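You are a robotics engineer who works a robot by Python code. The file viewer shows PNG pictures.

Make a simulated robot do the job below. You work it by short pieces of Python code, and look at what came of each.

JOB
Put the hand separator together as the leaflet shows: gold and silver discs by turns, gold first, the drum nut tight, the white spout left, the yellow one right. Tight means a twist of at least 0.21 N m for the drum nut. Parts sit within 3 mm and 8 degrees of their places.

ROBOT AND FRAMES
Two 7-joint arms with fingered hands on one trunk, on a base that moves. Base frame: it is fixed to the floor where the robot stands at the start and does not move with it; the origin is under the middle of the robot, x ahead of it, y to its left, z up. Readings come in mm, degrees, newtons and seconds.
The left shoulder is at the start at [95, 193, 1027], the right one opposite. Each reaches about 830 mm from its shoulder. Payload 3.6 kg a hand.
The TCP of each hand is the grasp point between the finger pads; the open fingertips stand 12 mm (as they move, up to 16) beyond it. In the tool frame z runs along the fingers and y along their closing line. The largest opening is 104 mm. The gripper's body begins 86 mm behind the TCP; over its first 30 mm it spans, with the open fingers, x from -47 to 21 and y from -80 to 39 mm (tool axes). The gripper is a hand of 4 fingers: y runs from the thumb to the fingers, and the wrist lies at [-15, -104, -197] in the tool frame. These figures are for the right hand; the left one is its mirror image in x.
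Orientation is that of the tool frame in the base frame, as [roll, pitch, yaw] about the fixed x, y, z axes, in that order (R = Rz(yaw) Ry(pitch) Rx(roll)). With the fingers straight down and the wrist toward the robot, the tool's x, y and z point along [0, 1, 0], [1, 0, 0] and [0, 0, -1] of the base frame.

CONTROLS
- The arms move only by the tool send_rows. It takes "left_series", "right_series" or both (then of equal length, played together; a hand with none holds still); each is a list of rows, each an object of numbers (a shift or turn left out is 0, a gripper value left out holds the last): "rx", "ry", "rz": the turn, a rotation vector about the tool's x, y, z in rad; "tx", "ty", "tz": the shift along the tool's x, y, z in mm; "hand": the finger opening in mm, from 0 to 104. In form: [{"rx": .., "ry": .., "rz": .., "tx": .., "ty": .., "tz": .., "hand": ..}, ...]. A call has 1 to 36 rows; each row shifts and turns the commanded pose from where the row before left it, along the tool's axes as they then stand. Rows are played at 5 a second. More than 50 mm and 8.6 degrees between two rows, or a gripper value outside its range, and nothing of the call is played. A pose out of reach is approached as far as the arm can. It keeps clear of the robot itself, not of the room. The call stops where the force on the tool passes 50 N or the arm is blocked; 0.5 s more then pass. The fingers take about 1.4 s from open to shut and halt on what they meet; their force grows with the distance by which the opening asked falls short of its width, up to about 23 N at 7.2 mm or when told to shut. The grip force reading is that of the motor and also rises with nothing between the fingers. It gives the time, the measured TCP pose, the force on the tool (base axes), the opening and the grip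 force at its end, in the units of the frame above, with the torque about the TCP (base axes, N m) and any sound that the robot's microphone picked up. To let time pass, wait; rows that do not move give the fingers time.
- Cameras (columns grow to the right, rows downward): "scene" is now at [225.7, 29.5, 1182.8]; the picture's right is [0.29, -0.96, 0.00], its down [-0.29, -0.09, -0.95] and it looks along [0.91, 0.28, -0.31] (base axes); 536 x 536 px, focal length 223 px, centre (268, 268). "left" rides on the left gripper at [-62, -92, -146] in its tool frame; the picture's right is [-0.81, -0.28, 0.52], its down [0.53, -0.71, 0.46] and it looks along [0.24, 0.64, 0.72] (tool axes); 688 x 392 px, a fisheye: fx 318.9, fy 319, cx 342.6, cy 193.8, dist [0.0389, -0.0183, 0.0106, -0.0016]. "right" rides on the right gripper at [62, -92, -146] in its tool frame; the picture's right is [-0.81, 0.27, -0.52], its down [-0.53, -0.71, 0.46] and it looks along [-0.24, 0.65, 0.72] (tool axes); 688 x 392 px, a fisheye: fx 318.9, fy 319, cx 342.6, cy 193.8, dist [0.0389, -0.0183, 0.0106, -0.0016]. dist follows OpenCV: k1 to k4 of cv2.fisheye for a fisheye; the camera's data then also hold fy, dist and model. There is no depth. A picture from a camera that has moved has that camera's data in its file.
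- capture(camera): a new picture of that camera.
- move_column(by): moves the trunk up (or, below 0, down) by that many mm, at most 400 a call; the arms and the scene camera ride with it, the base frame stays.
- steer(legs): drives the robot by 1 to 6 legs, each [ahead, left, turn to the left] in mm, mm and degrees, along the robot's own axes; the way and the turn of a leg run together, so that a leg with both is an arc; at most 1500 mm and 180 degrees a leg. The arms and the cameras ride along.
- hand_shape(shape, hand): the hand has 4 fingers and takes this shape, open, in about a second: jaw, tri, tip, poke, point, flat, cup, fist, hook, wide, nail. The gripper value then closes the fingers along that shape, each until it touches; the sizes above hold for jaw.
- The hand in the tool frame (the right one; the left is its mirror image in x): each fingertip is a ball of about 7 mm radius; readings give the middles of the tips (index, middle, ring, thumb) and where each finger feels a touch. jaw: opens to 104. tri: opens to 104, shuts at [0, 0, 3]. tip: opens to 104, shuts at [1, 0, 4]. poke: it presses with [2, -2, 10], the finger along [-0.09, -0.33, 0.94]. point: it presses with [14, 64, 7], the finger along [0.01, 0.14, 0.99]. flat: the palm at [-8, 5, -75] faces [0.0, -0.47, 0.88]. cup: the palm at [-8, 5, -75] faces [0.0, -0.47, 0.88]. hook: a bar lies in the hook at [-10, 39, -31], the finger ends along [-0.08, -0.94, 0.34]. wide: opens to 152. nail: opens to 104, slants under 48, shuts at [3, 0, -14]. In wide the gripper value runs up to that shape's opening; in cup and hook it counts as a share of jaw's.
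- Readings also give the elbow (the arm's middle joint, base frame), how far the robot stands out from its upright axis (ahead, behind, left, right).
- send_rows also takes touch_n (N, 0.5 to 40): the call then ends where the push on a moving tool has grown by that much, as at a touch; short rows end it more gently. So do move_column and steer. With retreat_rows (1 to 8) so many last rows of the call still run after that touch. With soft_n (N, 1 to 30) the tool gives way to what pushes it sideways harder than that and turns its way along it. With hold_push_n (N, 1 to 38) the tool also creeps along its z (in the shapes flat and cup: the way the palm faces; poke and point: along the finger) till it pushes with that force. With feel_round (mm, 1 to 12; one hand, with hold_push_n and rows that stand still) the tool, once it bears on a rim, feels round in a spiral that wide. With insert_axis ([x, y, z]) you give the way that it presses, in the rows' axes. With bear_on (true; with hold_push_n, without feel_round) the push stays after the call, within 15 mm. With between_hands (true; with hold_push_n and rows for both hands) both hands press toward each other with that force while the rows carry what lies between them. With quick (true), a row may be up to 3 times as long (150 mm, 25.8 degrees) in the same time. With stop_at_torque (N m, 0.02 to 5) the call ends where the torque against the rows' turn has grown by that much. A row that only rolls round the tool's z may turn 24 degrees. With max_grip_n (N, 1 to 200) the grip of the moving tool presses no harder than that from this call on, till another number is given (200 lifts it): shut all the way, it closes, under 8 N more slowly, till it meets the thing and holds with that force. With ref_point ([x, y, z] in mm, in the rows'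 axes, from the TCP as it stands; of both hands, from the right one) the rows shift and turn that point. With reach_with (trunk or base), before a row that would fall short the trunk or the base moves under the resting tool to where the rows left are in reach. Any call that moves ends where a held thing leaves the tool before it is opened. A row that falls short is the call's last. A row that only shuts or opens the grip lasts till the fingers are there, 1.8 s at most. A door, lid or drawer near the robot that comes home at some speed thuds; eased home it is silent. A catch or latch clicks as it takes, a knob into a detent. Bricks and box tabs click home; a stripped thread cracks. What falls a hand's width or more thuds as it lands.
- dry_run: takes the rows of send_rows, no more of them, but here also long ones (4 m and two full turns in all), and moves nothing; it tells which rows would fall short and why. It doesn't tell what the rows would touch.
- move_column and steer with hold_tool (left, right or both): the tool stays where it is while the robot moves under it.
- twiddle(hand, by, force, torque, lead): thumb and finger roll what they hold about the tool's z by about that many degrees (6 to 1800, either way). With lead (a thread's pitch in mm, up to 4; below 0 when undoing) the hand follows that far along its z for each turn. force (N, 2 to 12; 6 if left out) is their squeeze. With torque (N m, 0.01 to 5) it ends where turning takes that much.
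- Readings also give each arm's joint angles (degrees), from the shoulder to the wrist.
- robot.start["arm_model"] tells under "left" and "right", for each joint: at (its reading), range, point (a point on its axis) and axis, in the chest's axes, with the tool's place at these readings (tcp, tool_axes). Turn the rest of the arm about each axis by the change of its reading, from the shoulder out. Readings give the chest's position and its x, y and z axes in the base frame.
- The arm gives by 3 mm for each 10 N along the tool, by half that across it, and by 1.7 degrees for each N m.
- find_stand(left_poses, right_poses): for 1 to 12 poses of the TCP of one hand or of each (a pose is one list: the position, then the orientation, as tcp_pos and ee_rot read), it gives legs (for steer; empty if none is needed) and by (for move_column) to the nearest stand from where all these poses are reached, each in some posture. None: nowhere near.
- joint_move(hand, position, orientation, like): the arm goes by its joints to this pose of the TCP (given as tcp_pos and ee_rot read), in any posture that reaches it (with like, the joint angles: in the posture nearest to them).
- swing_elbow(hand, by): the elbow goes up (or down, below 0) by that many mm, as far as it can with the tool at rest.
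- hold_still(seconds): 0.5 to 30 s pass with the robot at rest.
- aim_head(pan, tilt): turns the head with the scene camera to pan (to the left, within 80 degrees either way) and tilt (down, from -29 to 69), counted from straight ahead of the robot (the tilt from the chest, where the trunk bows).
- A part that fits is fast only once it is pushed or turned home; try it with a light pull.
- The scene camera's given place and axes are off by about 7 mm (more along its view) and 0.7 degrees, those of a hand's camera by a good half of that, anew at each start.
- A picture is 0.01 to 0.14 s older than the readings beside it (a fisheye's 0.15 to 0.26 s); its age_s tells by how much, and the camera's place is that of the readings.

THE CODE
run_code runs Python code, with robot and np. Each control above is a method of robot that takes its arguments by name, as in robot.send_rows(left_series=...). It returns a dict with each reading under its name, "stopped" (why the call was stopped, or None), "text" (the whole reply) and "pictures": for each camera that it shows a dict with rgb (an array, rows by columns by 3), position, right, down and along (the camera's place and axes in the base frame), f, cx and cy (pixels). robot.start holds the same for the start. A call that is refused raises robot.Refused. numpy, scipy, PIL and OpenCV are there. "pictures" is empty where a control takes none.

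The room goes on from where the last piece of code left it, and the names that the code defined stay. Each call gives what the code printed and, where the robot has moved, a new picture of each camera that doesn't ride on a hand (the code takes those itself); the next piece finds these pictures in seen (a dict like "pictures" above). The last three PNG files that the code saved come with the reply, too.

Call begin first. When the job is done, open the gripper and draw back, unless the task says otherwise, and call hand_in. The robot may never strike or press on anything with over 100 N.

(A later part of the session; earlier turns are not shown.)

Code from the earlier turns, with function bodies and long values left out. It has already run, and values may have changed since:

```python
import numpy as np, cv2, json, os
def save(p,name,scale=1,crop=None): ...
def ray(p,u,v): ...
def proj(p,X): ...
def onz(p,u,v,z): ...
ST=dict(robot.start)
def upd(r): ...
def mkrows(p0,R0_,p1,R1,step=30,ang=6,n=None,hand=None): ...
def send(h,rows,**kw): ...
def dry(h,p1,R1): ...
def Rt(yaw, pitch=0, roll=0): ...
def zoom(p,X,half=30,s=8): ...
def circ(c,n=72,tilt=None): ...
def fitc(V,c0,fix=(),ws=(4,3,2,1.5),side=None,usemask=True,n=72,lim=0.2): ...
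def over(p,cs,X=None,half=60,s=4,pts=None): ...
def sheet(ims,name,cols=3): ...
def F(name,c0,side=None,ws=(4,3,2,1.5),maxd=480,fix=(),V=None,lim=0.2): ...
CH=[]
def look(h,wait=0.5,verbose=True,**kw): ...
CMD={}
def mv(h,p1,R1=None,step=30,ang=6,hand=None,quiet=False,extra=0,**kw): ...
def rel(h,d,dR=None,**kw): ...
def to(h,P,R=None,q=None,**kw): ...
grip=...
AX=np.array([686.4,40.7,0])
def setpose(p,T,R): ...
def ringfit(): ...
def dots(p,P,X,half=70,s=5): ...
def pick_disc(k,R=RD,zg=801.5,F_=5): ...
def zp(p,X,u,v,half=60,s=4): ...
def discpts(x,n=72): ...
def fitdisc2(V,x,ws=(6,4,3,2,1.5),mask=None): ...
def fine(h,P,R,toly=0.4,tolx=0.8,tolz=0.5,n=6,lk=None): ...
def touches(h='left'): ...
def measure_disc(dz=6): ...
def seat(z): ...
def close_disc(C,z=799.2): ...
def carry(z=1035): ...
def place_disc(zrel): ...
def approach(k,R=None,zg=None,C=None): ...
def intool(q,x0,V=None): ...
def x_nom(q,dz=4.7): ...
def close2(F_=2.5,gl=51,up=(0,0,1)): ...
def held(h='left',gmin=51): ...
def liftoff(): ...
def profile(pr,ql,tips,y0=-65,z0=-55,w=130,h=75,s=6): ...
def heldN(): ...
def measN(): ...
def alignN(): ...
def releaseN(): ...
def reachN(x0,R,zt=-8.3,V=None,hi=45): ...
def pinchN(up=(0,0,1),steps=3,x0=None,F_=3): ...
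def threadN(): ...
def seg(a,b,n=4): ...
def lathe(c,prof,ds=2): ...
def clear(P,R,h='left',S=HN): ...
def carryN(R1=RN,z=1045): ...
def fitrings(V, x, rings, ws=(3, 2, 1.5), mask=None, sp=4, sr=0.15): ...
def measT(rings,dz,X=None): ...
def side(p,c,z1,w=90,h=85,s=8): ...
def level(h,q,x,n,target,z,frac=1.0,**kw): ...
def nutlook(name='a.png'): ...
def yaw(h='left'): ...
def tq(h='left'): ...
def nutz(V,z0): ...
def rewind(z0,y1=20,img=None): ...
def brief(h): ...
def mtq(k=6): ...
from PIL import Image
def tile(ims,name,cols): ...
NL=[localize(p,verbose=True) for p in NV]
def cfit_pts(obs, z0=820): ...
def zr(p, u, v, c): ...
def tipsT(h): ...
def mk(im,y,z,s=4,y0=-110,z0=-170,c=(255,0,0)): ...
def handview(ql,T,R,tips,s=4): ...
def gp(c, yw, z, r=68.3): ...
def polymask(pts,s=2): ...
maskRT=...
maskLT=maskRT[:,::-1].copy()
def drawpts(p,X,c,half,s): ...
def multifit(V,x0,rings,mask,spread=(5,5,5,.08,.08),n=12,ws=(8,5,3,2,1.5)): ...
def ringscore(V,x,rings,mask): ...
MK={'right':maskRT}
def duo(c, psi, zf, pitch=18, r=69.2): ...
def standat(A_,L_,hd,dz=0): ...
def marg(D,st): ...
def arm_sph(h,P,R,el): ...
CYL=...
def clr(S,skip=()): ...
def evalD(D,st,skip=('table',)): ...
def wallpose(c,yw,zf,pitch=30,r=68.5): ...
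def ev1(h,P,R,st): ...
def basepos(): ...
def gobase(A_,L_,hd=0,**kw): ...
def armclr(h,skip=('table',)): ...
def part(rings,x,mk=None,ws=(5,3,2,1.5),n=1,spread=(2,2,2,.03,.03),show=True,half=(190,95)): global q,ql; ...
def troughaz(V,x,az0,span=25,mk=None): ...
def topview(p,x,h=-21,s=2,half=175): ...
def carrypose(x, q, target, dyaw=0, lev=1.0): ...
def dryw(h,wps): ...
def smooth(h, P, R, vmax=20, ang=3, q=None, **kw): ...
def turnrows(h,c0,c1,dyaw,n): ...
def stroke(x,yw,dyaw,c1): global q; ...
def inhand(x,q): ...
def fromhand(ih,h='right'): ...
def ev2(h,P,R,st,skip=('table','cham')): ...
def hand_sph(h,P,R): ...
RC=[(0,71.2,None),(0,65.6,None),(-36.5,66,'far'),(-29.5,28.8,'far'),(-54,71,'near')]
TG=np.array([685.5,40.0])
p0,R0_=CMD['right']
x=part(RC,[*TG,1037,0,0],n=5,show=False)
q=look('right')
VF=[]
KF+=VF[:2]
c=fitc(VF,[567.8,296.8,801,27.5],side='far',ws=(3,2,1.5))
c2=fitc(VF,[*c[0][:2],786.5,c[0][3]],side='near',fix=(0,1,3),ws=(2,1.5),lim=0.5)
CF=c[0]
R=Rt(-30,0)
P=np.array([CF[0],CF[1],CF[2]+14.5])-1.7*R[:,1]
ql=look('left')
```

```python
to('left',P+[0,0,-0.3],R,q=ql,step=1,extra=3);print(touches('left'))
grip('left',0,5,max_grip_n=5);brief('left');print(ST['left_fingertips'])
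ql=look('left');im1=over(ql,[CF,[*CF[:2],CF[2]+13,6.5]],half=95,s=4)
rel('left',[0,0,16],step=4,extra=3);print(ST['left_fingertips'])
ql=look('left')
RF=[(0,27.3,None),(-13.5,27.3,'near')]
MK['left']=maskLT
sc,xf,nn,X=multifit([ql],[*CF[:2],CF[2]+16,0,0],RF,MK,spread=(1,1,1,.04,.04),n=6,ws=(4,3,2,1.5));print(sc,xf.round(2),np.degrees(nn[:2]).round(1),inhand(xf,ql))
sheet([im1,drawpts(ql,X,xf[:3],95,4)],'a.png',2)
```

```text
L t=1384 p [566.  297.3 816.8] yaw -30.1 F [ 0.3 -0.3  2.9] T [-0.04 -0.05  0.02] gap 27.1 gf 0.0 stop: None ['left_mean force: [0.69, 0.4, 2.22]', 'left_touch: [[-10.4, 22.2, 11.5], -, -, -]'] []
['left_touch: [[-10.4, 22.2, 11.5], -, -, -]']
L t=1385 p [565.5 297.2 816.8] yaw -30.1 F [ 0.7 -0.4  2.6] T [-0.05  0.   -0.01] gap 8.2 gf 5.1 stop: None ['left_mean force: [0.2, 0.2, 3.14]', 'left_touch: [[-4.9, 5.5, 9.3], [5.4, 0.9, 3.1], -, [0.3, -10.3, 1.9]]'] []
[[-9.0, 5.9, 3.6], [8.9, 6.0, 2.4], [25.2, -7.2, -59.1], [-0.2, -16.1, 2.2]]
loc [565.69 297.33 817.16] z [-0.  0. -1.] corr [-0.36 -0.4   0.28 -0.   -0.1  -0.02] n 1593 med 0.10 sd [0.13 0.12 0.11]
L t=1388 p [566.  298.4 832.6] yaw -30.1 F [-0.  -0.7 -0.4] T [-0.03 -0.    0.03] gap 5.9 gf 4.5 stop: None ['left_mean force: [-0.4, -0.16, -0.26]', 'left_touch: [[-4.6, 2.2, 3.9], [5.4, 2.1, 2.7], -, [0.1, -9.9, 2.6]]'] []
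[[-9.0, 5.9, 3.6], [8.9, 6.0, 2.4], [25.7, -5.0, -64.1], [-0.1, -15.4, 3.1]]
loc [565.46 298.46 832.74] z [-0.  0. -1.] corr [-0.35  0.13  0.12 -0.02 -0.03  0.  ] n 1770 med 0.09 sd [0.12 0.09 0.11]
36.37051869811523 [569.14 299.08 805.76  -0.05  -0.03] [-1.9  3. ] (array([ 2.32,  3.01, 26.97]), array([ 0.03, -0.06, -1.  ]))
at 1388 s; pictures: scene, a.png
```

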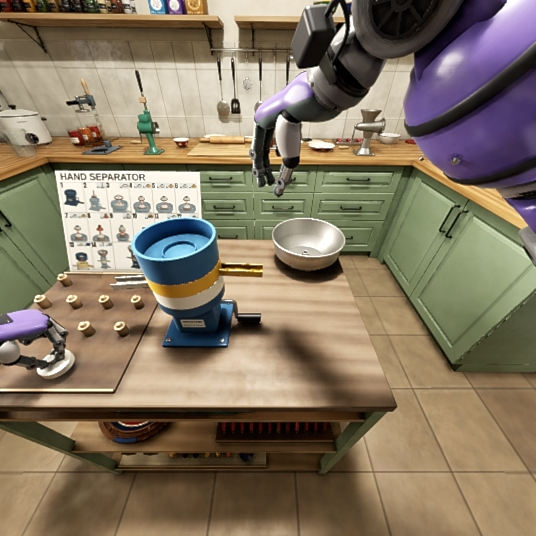

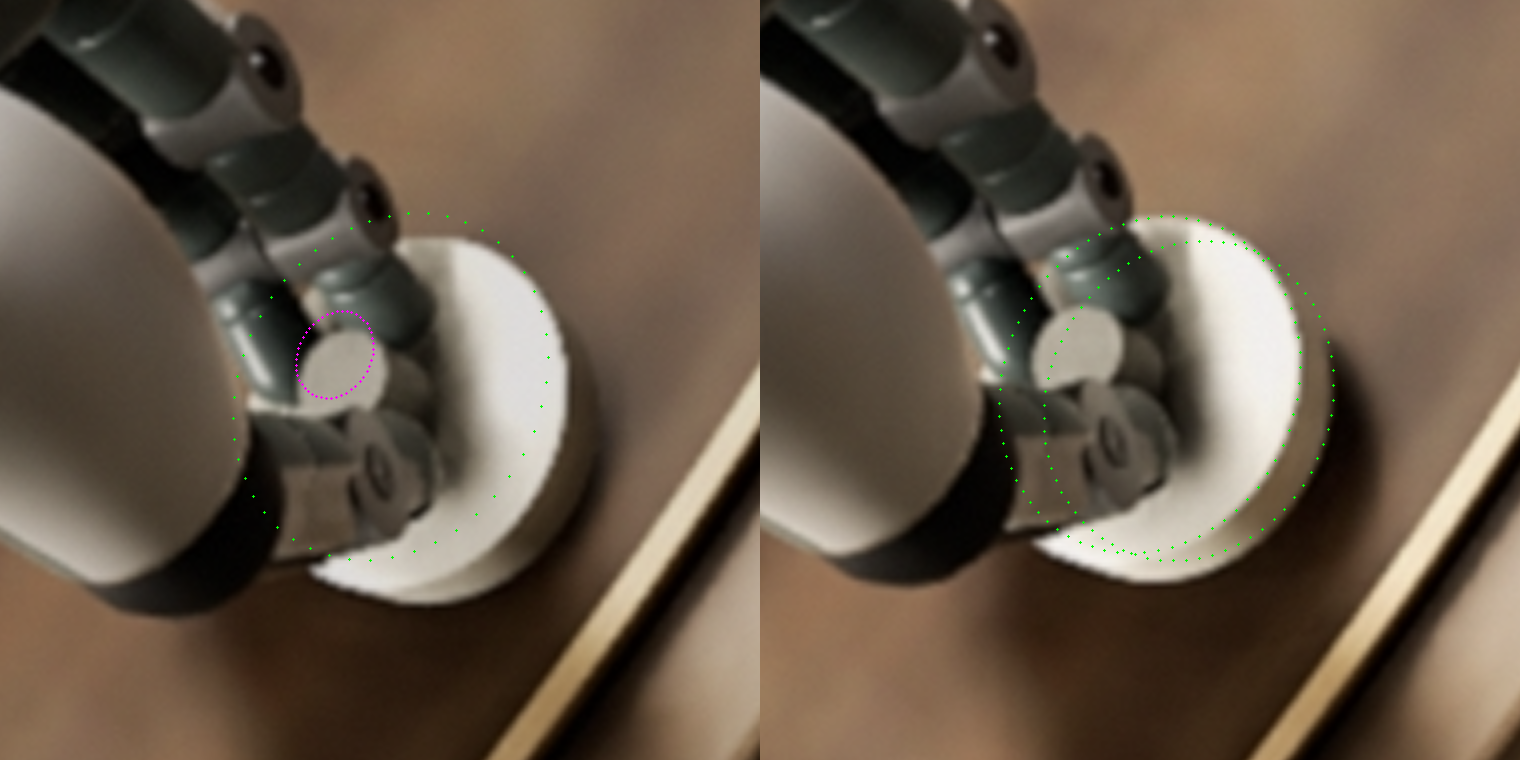

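```python
save(ql,'b.png',2)
def floatmask():
    m=np.zeros((392,688),np.uint8);u,v=proj(ql,[569.14,299.08,805.76])[0]
    pts=(np.array([(1140,195),(1400,195),(1400,640),(1040,640),(1040,555),(1110,545),(1185,490),(1190,250),(1145,225)])-[760,0])/4+[u-95,v-95]
    cv2.fillPoly(m,[np.round(pts).astype(np.int32)],255);return m
mF=floatmask()
c0=ql['tcp']+ql['R']@[0.3,-3,15.7]
xf,nn,X=fitrings([ql],[*c0,0,0],RF,mask={'left':mF},ws=(4,3,2,1.5),sp=1.0,sr=0.08);print(xf.round(2),np.degrees(nn[:2]).round(1),inhand(xf,ql))
sheet([drawpts(ql,np.vstack([X,circ([*(xf[:3]+13.5*nn),6.7],36)]),xf[:3],95,6)],'a.png',1)
```

```text
[563.34 299.81 817.22   0.06  -0.02] [-1.2 -3.4] (array([ 0.07, -2.43, 15.53]), array([-0.06,  0.01, -1.  ]))
at 1388 s; pictures: b.png, a.png
```

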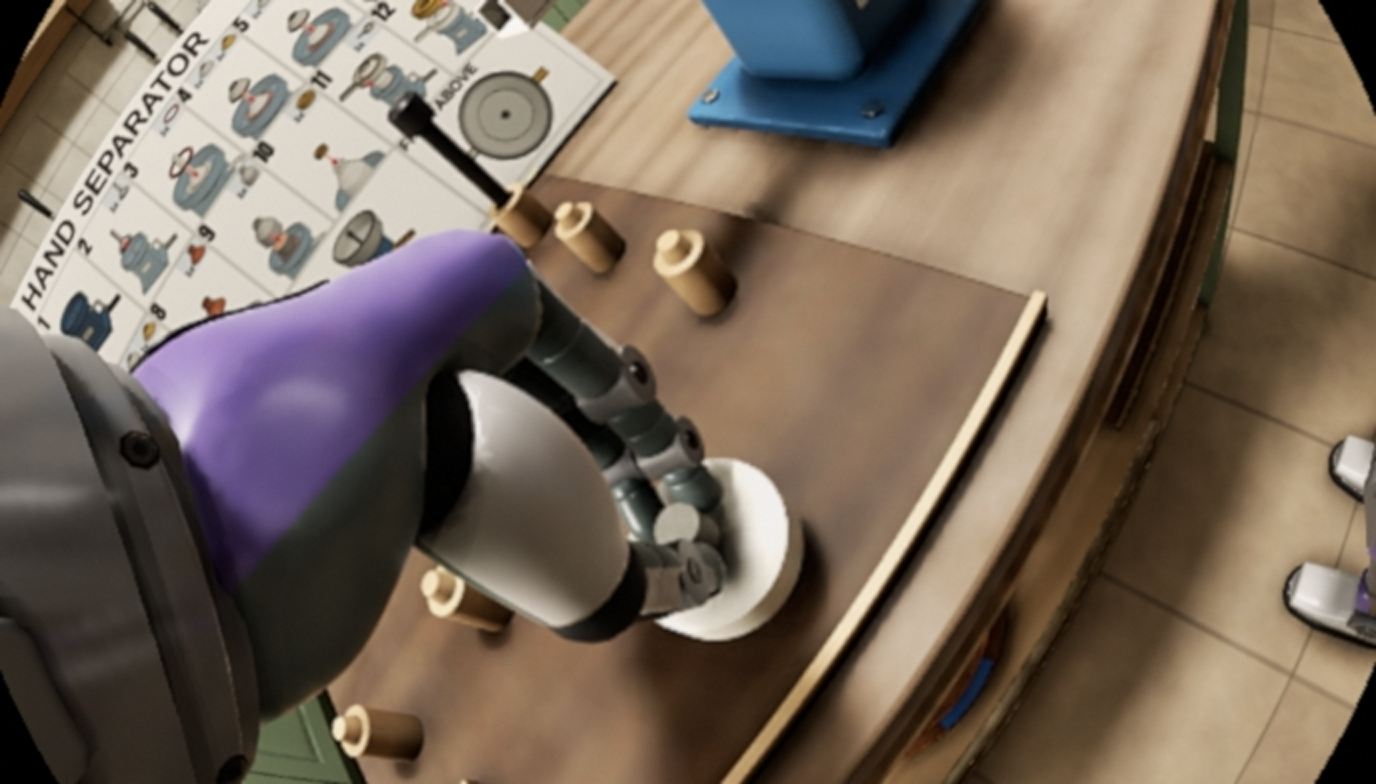

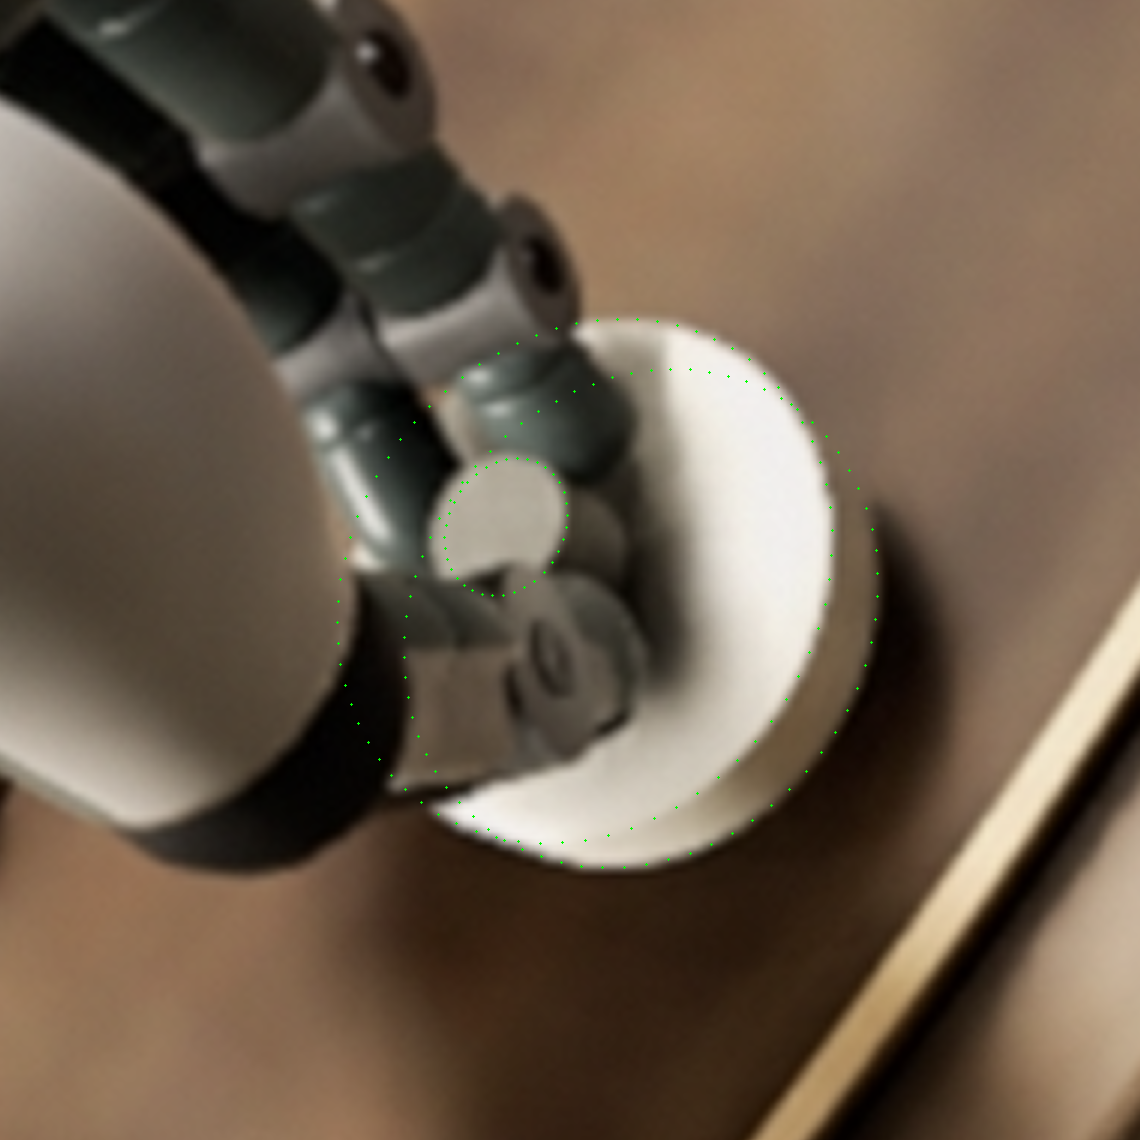

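```python
ihf=inhand(xf,ql)
def floatin(ql):
    return fitrings([ql],fromloc(ihf,ql),RF,mask={'left':mF},ws=(4,3,2,1.5),sp=1.0,sr=0.08)
def fromloc(ih,q):
    c=q['tcp']+q['R']@ih[0];n=q['R']@ih[1];return np.array([*c,-n[1],n[0]])
upd(robot.hold_still(seconds=1));brief('left')
ql=look('left');xf,nn,X=floatin(ql);print(inhand(xf,ql))
R=Rt(-30,0);P1=np.array([570,290,1095.]);P2=np.array([686.2,40.1,1095.])-R@[ihf[0][0],ihf[0][1],0]
d=dryw('left',[(P1,R),(P2,R),(P2-[0,0,68],R)]);print(d[0])
if d[0].startswith('every') and ST['left_gripper_force']>3:
    smooth('left',P1,R,vmax=22,q=ql)
    ql=look('left');xf,nn,X=floatin(ql);ih2=inhand(xf,ql);print(ih2)
    if np.linalg.norm(ih2[0]-ihf[0])<2.5:
        smooth('left',P2,R,vmax=22);print(armclr('left'))
        ql=look('left');q=look('right');xf,nn,X=floatin(ql);print(xf.round(2),inhand(xf,ql))
        tile([ql['rgb'],q['rgb']],'a.png',2)
```

```text
L t=1389 p [566.  298.4 832.4] yaw -30.1 F [-0.4 -0.1 -0.1] T [-0.   -0.04  0.  ] gap 5.9 gf 5.1 stop: None ['left_mean force: [-0.12, -0.11, -0.21]', 'left_touch: [[-5.8, 2.4, 3.8], [4.9, 2.1, 2.9], -, [-0.4, -9.8, 3.3]]'] []
loc [565.53 298.43 832.54] z [-0.  0. -1.] corr [-0.27  0.15  0.02 -0.03 -0.04 -0.  ] n 1729 med 0.09 sd [0.12 0.1  0.11]
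(array([ 0.07, -2.44, 15.57]), array([-0.06,  0.01, -1.  ]))
every row is in reach
L t=1394 p [ 569.3  289.5 1094.5] yaw -30.2 F [ 0.7 -0.  -0.9] T [-0.01 -0.01 -0.02] gap 5.5 gf 5.3 stop: None ['left_touch: [[-5.8, 2.3, 4.0], [5.6, 1.7, 4.2], -, [-0.8, -11.1, 3.2]]'] []
loc [ 570.22  289.65 1094.36] z [-0. -0. -1.] corr [-0.21 -0.1  -0.46  0.02  0.04  0.01] n 1061 med 0.16 sd [0.17 0.14 0.18]
(array([-0.17, -2.3 , 15.45]), array([-0.04,  0.  , -1.  ]))
L t=1398 p [ 691.3   40.7 1093.7] yaw -29.6 F [ 0.7  0.1 -0.6] T [0.   0.   0.02] gap 6.2 gf 4.9 stop: None ['left_touch: [[-5.2, 3.1, 3.4], [4.8, 2.2, 3.5], -, [-0.8, -10.1, 2.6]]'] []
{'hous': 74}
loc [ 690.41   40.55 1094.63] z [ 0.  0. -1.] corr [-0.31  0.1   0.12  0.14  0.03  0.14] n 765 med 0.18 sd [0.17 0.39 0.23]
loc [ 689.04 -129.36 1130.5 ] z [ 0.14  0.1  -0.98] corr [0.17 0.05 0.6  0.02 0.02 0.01] n 1434 med 0.14 sd [0.11 0.12 0.11]
[ 688.31   42.2  1078.82    0.07   -0.  ] (array([ 0.37, -2.66, 15.81]), array([-0.06,  0.03, -1.  ]))
at 1399 s; pictures: scene, a.png
```

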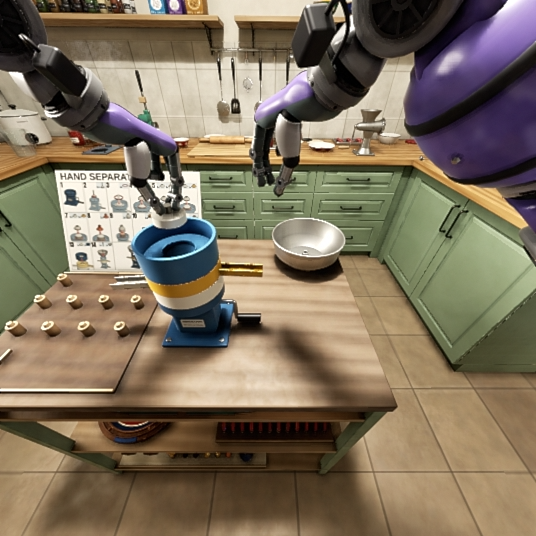

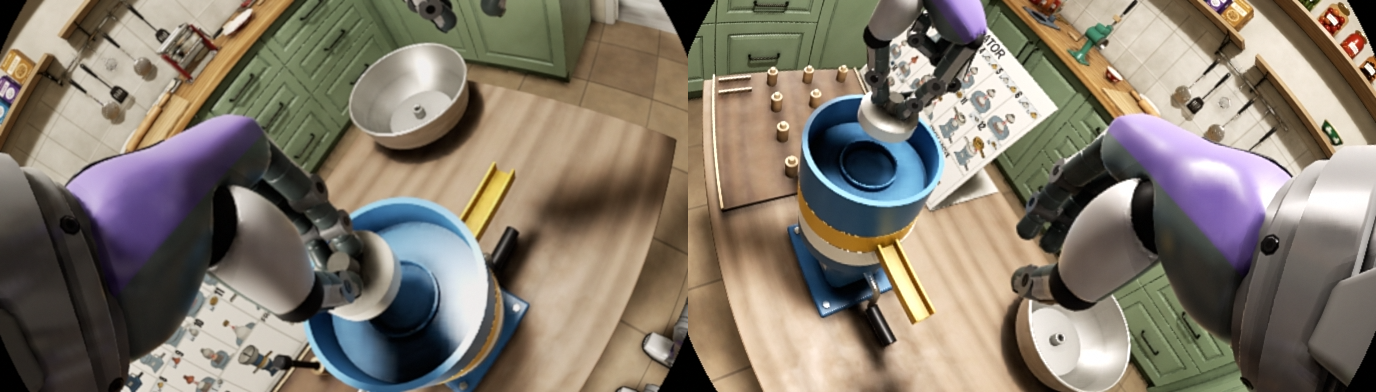

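```python
MKc={'left':maskLT,'right':maskRT}
RC2=[(0,71.2,None),(0,65.6,None),(-36.5,66,'far'),(-29.5,28.8,'far'),(-29.5,31,'near')]
xc,nc,Xc=fitrings([q,ql],[686.2,40.1,1036.4,0,0],RC2,mask=MKc,sr=0.003,ws=(3,2,1.5));print('chamber',xc.round(2))
print('ring',fitc([q,ql],[*xc[:2],xc[2]-29.5,28.8],side='far',ws=(2,1.5),usemask=False),fitc([q,ql],[*xc[:2],xc[2]-29.5,31],side='near',ws=(2,1.5),usemask=False))
RF2=[(0,27.3,'near'),(-14,27.3,'near')]
def float2(q,ql,x0): return fitrings([q,ql],x0,[(0,27.3,None),(-13.5,27.3,'near')],mask={'left':mF,'right':maskRT},ws=(3,2,1.5),sp=1.5,sr=0.06)
xf,nn,X=float2(q,ql,xf);print('float',xf.round(2),np.degrees(nn[:2]).round(1),inhand(xf,ql))
ims=[drawpts(q,np.vstack([X,Xc]),xc[:3],95,4),drawpts(ql,np.vstack([X,Xc]),xc[:3],127,3)[:760,:760]]
ihf=inhand(xf,ql)
Pa,Ra=carrypose(xf,ql,[*xc[:2],1027],0,0.8);smooth('left',Pa,Ra,vmax=8,ang=1.5,q=ql,touch_n=3)
ql=look('left');q=look('right');xf,nn,X=float2(q,ql,fromloc(ihf,ql));print('float',xf.round(2),np.degrees(nn[:2]).round(1),inhand(xf,ql))
xc2,nc,Xc=fitrings([q,ql],xc,RC2[:3],mask=MKc,sr=0.003,ws=(2,1.5));print('chamber',xc2.round(2))
ims+=[drawpts(q,X,xf[:3],47,8),drawpts(ql,X,xf[:3],94,4)];ims=[cv2.resize(i,(700,700)) for i in ims]
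sheet(ims,'a.png',2)
```

```text
chamber [ 686.56   41.41 1035.97    0.01    0.  ]
ring (array([ 685.79,   41.09, 1010.44,   27.65]), 0.17, 34) (array([ 686.49,   42.04, 1006.32,   31.38]), 0.2, 53)
float [ 688.41   42.16 1078.75    0.07   -0.  ] [-0.  -4.3] (array([ 0.39, -2.55, 15.89]), array([-0.06,  0.04, -1.  ]))
L t=1402 p [ 690.6   39.1 1042.5] yaw -29.6 F [-0.3 -0.9  0.1] T [-0.    0.02 -0.01] gap 6.2 gf 5.2 stop: None ['left_touch: [[-5.4, 3.1, 3.3], [5.1, 1.9, 2.6], -, [-1.9, -10.2, 3.0]]'] []
loc [ 690.06   39.35 1045.08] z [-0.   -0.05 -1.  ] corr [-0.52 -0.5   2.73 -0.01  0.11  0.05] n 793 med 0.18 sd [0.18 0.2  0.17]
loc [ 689.03 -129.33 1130.5 ] z [ 0.14  0.1  -0.98] corr [0.16 0.08 0.61 0.01 0.02 0.  ] n 1461 med 0.13 sd [0.11 0.11 0.11]
float [ 688.49   40.07 1027.68    0.02   -0.01] [-0.4 -1.3] (array([ 0.68, -2.17, 17.34]), array([-0.07,  0.03, -1.  ]))
chamber [ 686.57   41.22 1036.1     0.      0.  ]
at 1403 s; pictures: scene, a.png
```

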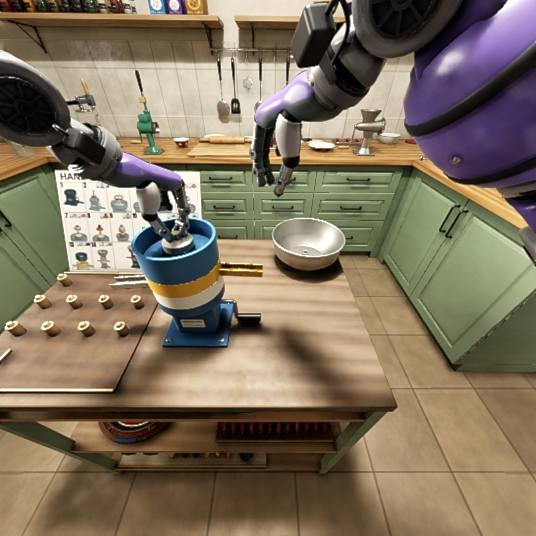

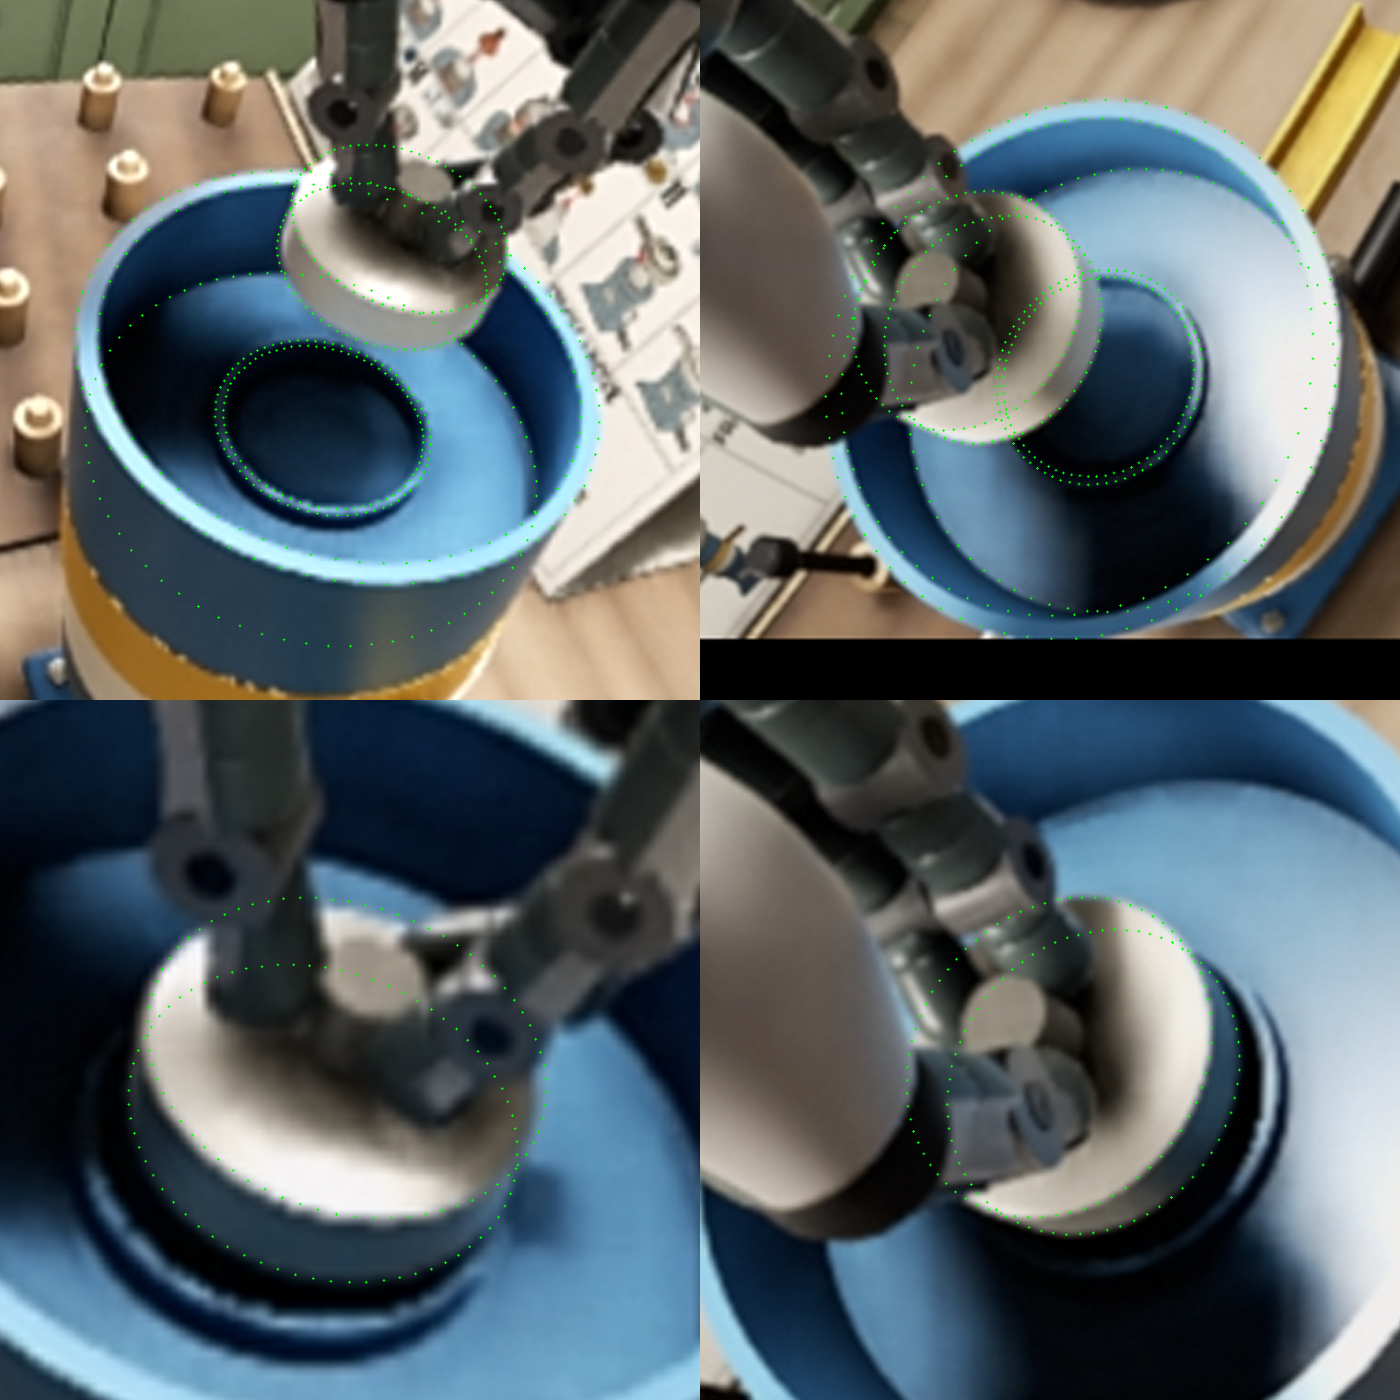

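```python
ihf=inhand(xf,ql)
def fl():
    global ql,q,xf,xc2
    ql=look('left',verbose=False);q=look('right',verbose=False,wait=0);xf,nn,X=float2(q,ql,fromloc(ihf,ql))
    xc2=fitrings([q,ql],xc,RC2[:3],mask=MKc,sr=0.003,ws=(2,1.5))[0];e=xc2[:2]-(xf[:3]-14*nn)[:2]
    print('float',xf[:3].round(2),np.degrees(nn[:2]).round(1),'err',e.round(2),'depth',(xc2[2]-xf[2]).round(1));return e
e=np.array([-1.9,0.8])
for i in range(3):
    mv('left',CMD['left'][0]+[e[0]*0.9,e[1]*0.9,-2.5 if i==0 else 0],step=2,quiet=True);e=fl()
    if np.linalg.norm(e)<0.7: break
mv('left',CMD['left'][0]+[0,0,-12.5],step=2,touch_n=2.5)
e=fl()
sheet([zoom(q,xf[:3],47,8)[:750,:750],zoom(ql,xf[:3],94,4)[:750,:750]],'a.png',2)
```

```text
float [ 685.91   41.87 1023.8 ] [-0.8 -0.5] err [ 0.58 -0.55] depth 12.0
float [ 686.25   40.89 1022.51] [-0.4 -0.6] err [0.2  0.19] depth 13.5
resync
L t=1408 p [ 686.2   40.  1030.9] yaw -29.6 F [ 0.8 -0.5  1. ] T [-0.02  0.01 -0.03] gap 6.5 gf 4.8 stop: stopped in row 7 (left hand): the force on the tool changed by as much as was asked; the commanded pose now lies on the row's line, as far along as the tool got ['left_touch: [[-5.0, 3.1, 3.6], [4.3, 2.0, 3.1], -, [-1.3, -10.7, 3.8]]'] []
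float [ 685.28   41.15 1013.04] [ 0.7 -1. ] err [ 0.56 -0.64] depth 23.0
at 1408 s; pictures: scene, a.png
```

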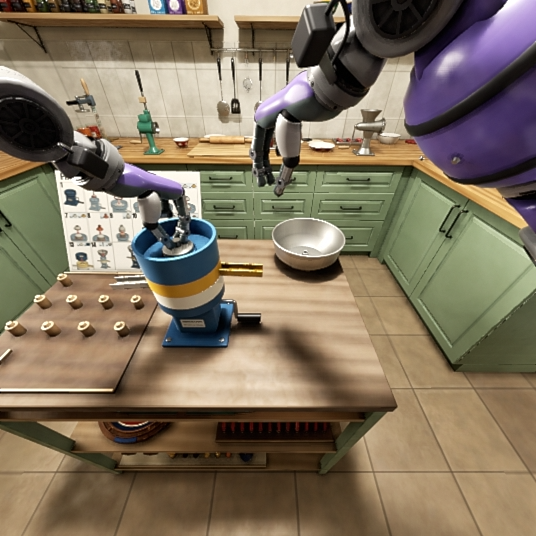

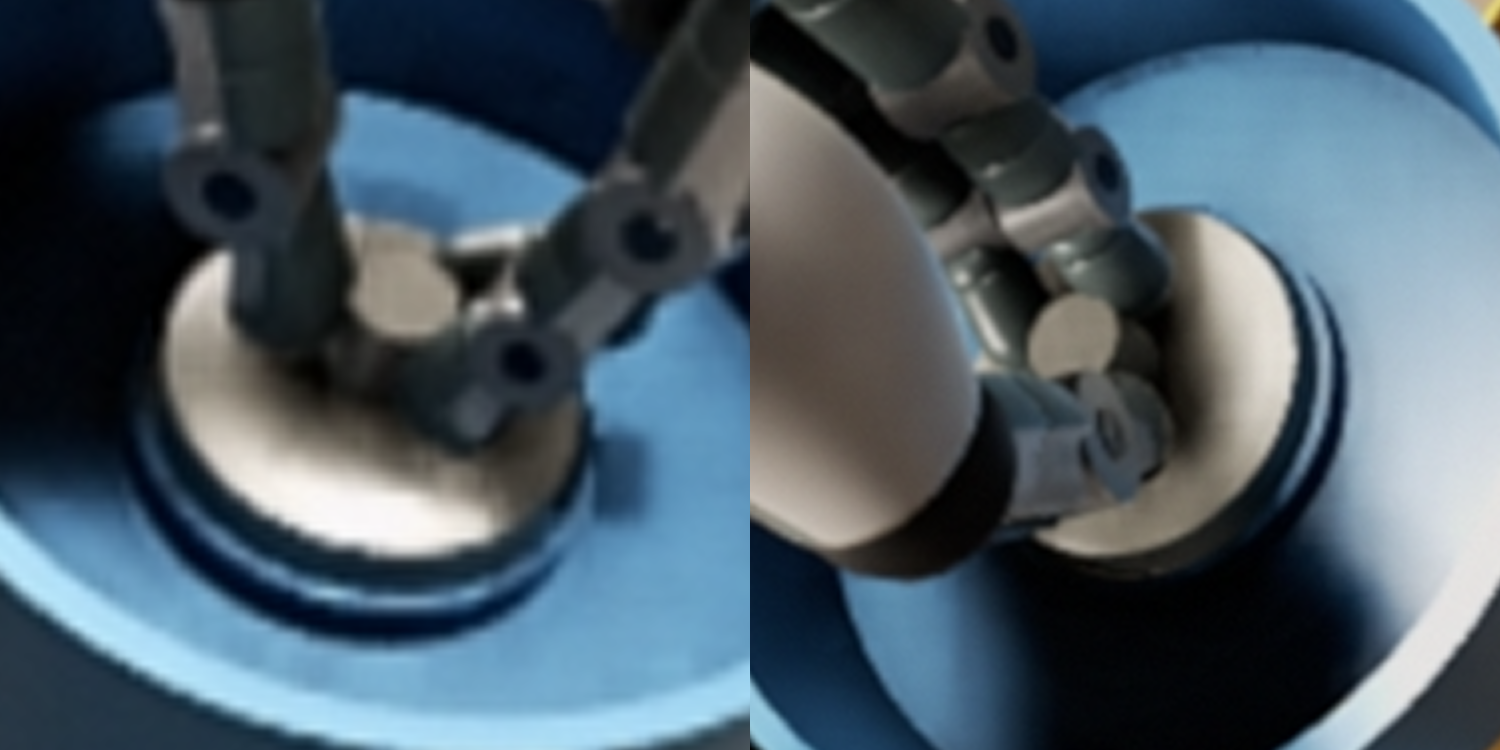

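```python
grip('left',22,4);rel('left',[0,0,35],step=6,touch_n=3)
to('left',(690,130,1130),Rt(-30,5));ql=look('left');q=look('right')
xf,nn,X=fitrings([q,ql],[686.3,41,1013,0,0],[(0,27.3,None)],mask=MKc,ws=(3,2,1.5),sp=1.5,sr=0.06)
xc,nc,Xc=fitrings([q,ql],xc,RC2[:3],mask=MKc,sr=0.02,ws=(2,1.5));print('float',xf.round(2),'chamber',xc.round(2))
sheet([drawpts(q,X,xc[:3],95,4),drawpts(ql,X,xc[:3],95,4)],'a.png',2);KF+=[q,ql]
VB=[]
for P_,R_ in[((860,-260,1080),Rt(10,10)),((940,-300,1000),Rt(20,15)),((920,-310,1000),Rt(45,15))]:
    d=dry('right',P_,R_)[0];print(d)
    if d.startswith('every'):
        to('right',P_,R_);print(armclr('right'));VB.append(look('right'))
tile([p['rgb'] for p in VB],'b.png',2)
```

```text
L t=1412 p [ 686.5   41.  1065.3] yaw -29.6 F [-0.9 -0.7 -0.1] T [ 0.01 -0.02 -0.01] gap 20.2 gf 0.0 stop: None [] []
L t=1413 p [ 689.9  129.  1127.1] yaw -29.9 F [0.5 0.5 0.2] T [-0.03  0.04  0.01] gap 20.2 gf 0.0 stop: None [] []
loc [ 688.36  128.   1127.19] z [ 0.07 -0.05 -1.  ] corr [-0.8  -0.15 -0.88 -0.05 -0.05  0.04] n 750 med 0.19 sd [0.21 0.38 0.4 ]
loc [ 688.94 -129.34 1130.64] z [ 0.14  0.1  -0.98] corr [0.11 0.06 0.64 0.01 0.02 0.01] n 1981 med 0.12 sd [0.11 0.11 0.1 ]
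float [ 686.54   39.49 1014.15    0.01   -0.02] chamber [ 686.93   40.07 1035.68    0.      0.01]
every row is in reach
R t=1416 p [ 861.  -257.2 1080.9] yaw 10.1 F [0.1 1.2 0.3] T [-0.   -0.04  0.01] gap 16.2 gf 0.1 stop: None [] []
{}
loc [ 860.65 -257.6  1081.13] z [ 0.17  0.03 -0.98] corr [-0.81  1.21  0.15  0.01 -0.03 -0.  ] n 1675 med 0.15 sd [0.07 0.14 0.14]
every row is in reach
R t=1418 p [ 937.1 -302.5  998.5] yaw 19.7 F [ 0.4  0.1 -0.5] T [-0.05  0.05 -0.01] gap 16.2 gf 0.1 stop: None [] []
{}
loc [ 936.49 -302.36  999.07] z [ 0.24  0.09 -0.97] corr [ 0.02 -0.52  0.27  0.05  0.04  0.06] n 912 med 0.19 sd [0.24 0.27 0.12]
every row is in reach
R t=1420 p [ 919.3 -307.9 1000.2] yaw 44.4 F [0.1 0.6 0.2] T [-0.01  0.02 -0.02] gap 16.2 gf 0.3 stop: None [] []
{}
loc [ 918.39 -308.23  999.82] z [ 0.18  0.18 -0.97] corr [-0.59  0.45 -0.14  0.03 -0.08  0.06] n 866 med 0.17 sd [0.25 0.15 0.21]
at 1420 s; pictures: scene, a.png, b.png
```

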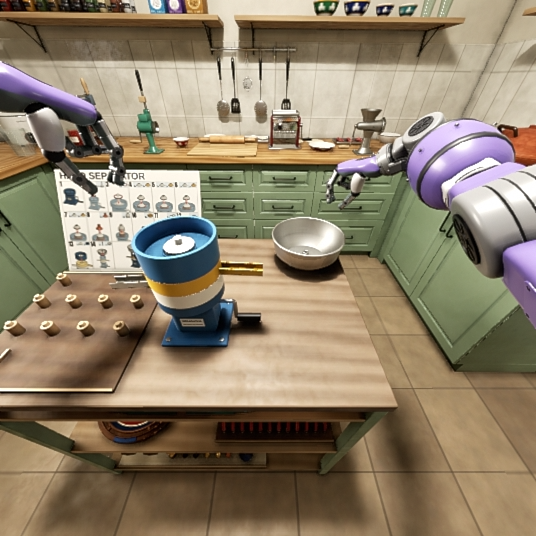

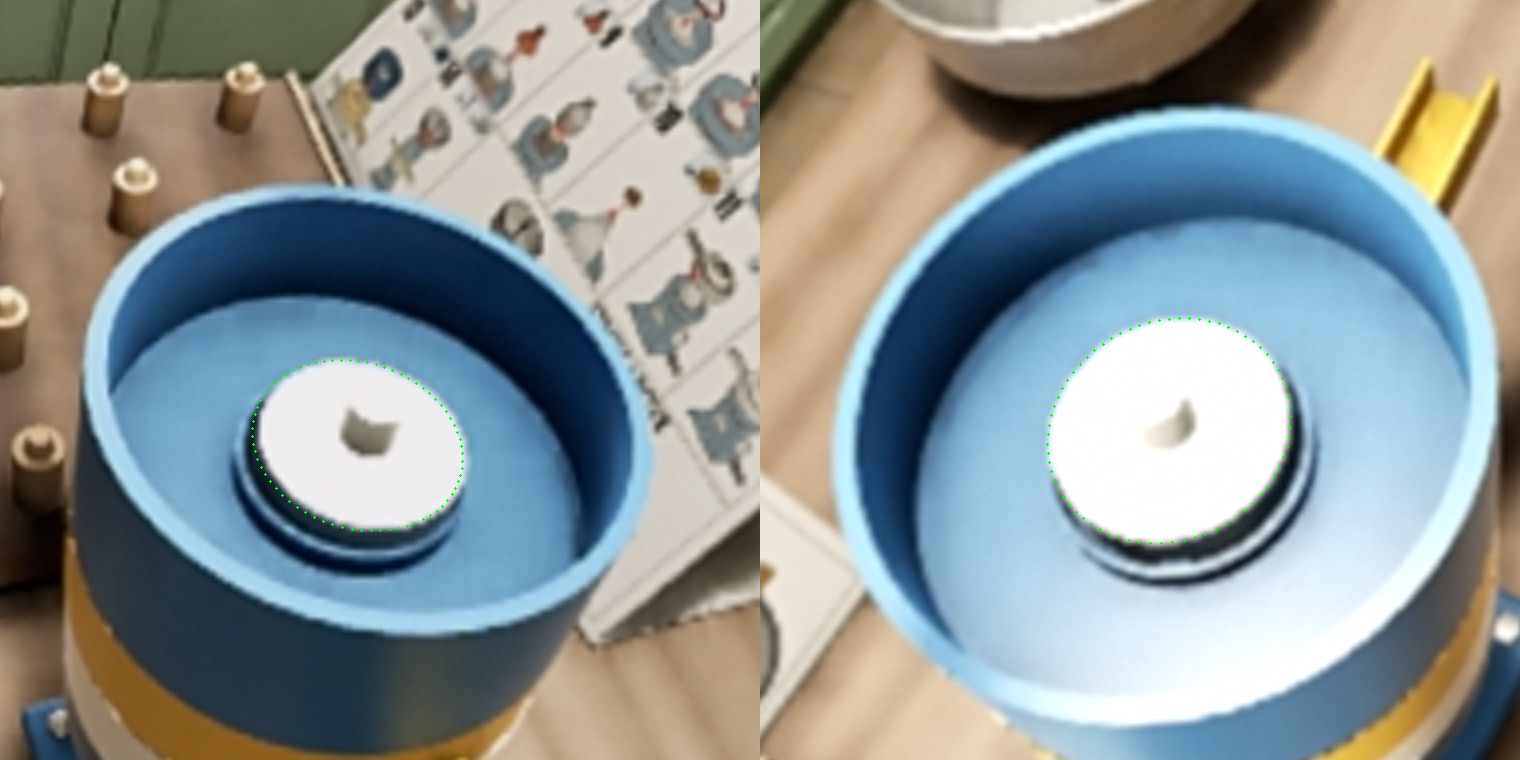

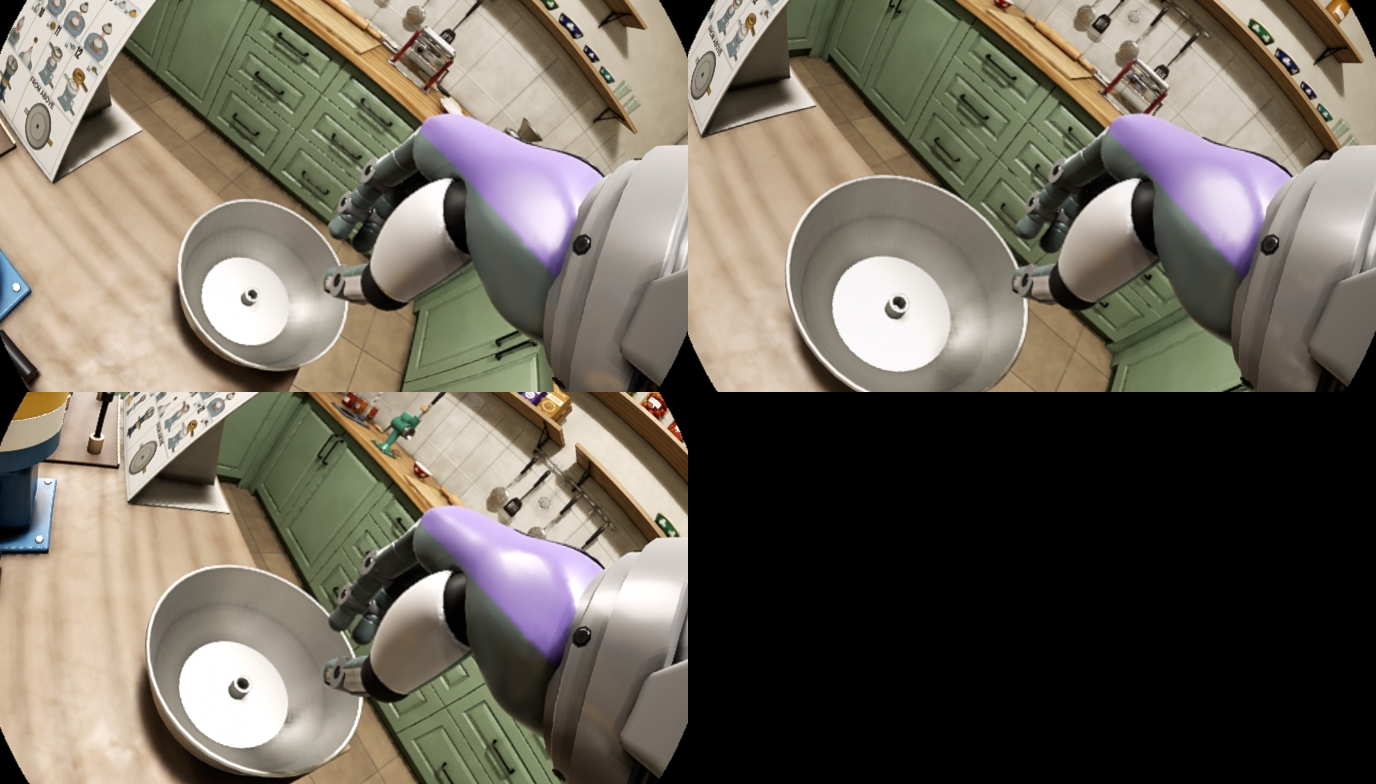

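```python
KF+=VB
VBB=VB+[NL[2],NL[6],NL[8],NL[3],NL[0]]
bo=F('bo',[951.4,-252.1,877.5,114.4],V=VBB,maxd=600,ws=(2,1.5))
bi=F('bi',[951.4,-252.1,877.5,110.5],V=VBB,maxd=600,ws=(1.5,1.2))
bf_=F('bfl',[951.4,-252.1,789,69],V=VB+[NL[6]],maxd=600,ws=(4,3,2,1.5),side='far',lim=-0.5)
so=F('so',[951.4,-252.1,811,10.5],V=VB+[NL[6],NL[2],NL[8]],maxd=600,ws=(1.5,1.2))
si=F('si',[951.4,-252.1,811,6.5],V=VB+[NL[6],NL[2],NL[8]],maxd=600,ws=(1.5,1.2))
sheet([over(p,[bf_,so,si],X=so[:3],half=70,s=5) for p in VB]+[over(p,[so,si],X=so[:3],half=25,s=14) for p in (VB[1],NL[6],NL[8])],'a.png',3)
for A_,L_,dz in[(150,-125,0),(230,-125,0),(270,-200,0),(230,-125,80)]:
    st=standat(A_,L_,0,dz);print(A_,L_,dz)
    for nm,P_ in[('pick',[951,-252,806]),('up',[900,-252,1100]),('ax',[686,41,1100]),('seat',[686,41,1057])]:
        print('  ',nm,[(yw,ev1('right',np.array(P_,float),Rt(yw,0),st)) for yw in range(-30,91,20)])
```

```text
bo (array([ 952.45, -252.3 ,  876.7 ,  114.74]), 0.26, 286) 7
bi (array([ 952.02, -251.83,  876.38,  110.2 ]), 0.19, 192) 7
bfl (array([ 954.13, -251.66,  785.8 ,   67.44]), 0.23, 183) 4
so (array([ 952.77, -251.57,  808.84,   10.73]), 0.13, 207) 6
si (array([ 953.01, -251.76,  809.14,    6.62]), 0.16, 290) 6
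150 -125 0
   pick [(-30, -1), (-10, -1), (10, -1), (30, -1), (50, -1), (70, -1), (90, -1)]
   up [(-30, -1), (-10, 29), (10, 26), (30, -1), (50, -1), (70, -1), (90, -1)]
   ax [(-30, 4), (-10, 12), (10, 18), (30, 22), (50, 24), (70, 23), (90, 19)]
   seat [(-30, 5), (-10, 13), (10, 19), (30, 23), (50, 25), (70, 25), (90, 21)]
230 -125 0
   pick [(-30, 35), (-10, 42), (10, 45), (30, 45), (50, 28), (70, -1), (90, -1)]
   up [(-30, 16), (-10, 21), (10, 27), (30, 31), (50, 29), (70, 21), (90, -1)]
   ax [(-30, 8), (-10, 15), (10, 21), (30, 25), (50, 28), (70, 28), (90, 26)]
   seat [(-30, 8), (-10, 15), (10, 21), (30, 26), (50, 29), (70, 29), (90, 28)]
270 -200 0
   pick [(-30, 29), (-10, 38), (10, 42), (30, 44), (50, 42), (70, 33), (90, -1)]
   up [(-30, 16), (-10, 19), (10, 24), (30, 29), (50, 31), (70, 27), (90, 17)]
   ax [(-30, -1), (-10, 0), (10, 7), (30, 12), (50, 16), (70, 17), (90, 16)]
   seat [(-30, -1), (-10, 0), (10, 7), (30, 13), (50, 16), (70, 18), (90, 17)]
230 -125 80
   pick [(-30, 30), (-10, 37), (10, 40), (30, 34), (50, -1), (70, -1), (90, -1)]
   up [(-30, 18), (-10, 24), (10, 32), (30, 37), (50, 36), (70, 29), (90, -1)]
   ax [(-30, 8), (-10, 15), (10, 22), (30, 26), (50, 29), (70, 30), (90, 29)]
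   seat [(-30, 8), (-10, 15), (10, 21), (30, 26), (50, 30), (70, 31), (90, 30)]
at 1420 s; pictures: none, as the robot has not moved
```

```python
def onL(p,u,v,L):
    o,d=ray(p,u,v);return o+d*(L-o[1])/d[1]
p=NL[4]
print('right knee',[onL(p,41,178,L).round(0) for L in(-30,-10,20)],'left knee',[onL(p,41,112,L).round(0) for L in(190,230)],'toes',onz(p,56,252,20).round(0),onz(p,52,197,20).round(0))
Image.fromarray(cv2.resize(p['rgb'][60:300,0:200],None,fx=4,fy=4,interpolation=cv2.INTER_CUBIC)).save('a.png')
print(CH[0][1],CH[1][1],CH[2][1],CH[2][2].round(2))
for A_,L_ in[(200,-150),(220,-150),(240,-150)]:
    for k in(1,2):
        st=(np.array([A_,L_,0])+CH[k][1],CH[k][2]);print(A_,L_,k)
        for nm,P_ in[('pick',[952,-252,804]),('ax',[686,41,1100])]:
            print('  ',nm,[(yw,ev1('right',np.array(P_,float),Rt(yw,0),st)) for yw in range(-10,71,20)])
```

```text
right knee [array([322., -30., 519.]), array([313., -10., 486.]), array([300.,  20., 438.])] left knee [array([292., 190., 461.]), array([278., 230., 417.])] toes [235.  -4.  20.] [231. 196.  20.]
[  80.01    0.39 1036.9 ] [  63.4     1.03 1131.  ] [  38.77    0.61 1233.9 ] [[ 0.92  0.01  0.39]
 [-0.01  1.   -0.  ]
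 [-0.39  0.    0.92]]
200 -150 1
   pick [(-10, 29), (10, 32), (30, 9), (50, -1), (70, -1)]
   ax [(-10, 9), (10, 15), (30, 19), (50, 22), (70, 22)]
200 -150 2
   pick [(-10, -1), (10, -1), (30, -1), (50, -1), (70, -1)]
   ax [(-10, 9), (10, 16), (30, 20), (50, 23), (70, 24)]
220 -150 1
   pick [(-10, 34), (10, 38), (30, 37), (50, -1), (70, -1)]
   ax [(-10, 9), (10, 16), (30, 20), (50, 22), (70, 23)]
220 -150 2
   pick [(-10, -1), (10, -1), (30, -1), (50, -1), (70, -1)]
   ax [(-10, 10), (10, 16), (30, 21), (50, 24), (70, 25)]
240 -150 1
   pick [(-10, 38), (10, 42), (30, 42), (50, 32), (70, -1)]
   ax [(-10, 10), (10, 16), (30, 20), (50, 23), (70, 24)]
240 -150 2
   pick [(-10, 10), (10, 9), (30, -1), (50, -1), (70, -1)]
   ax [(-10, 10), (10, 16), (30, 21), (50, 25), (70, 26)]
at 1420 s; pictures: a.png
```

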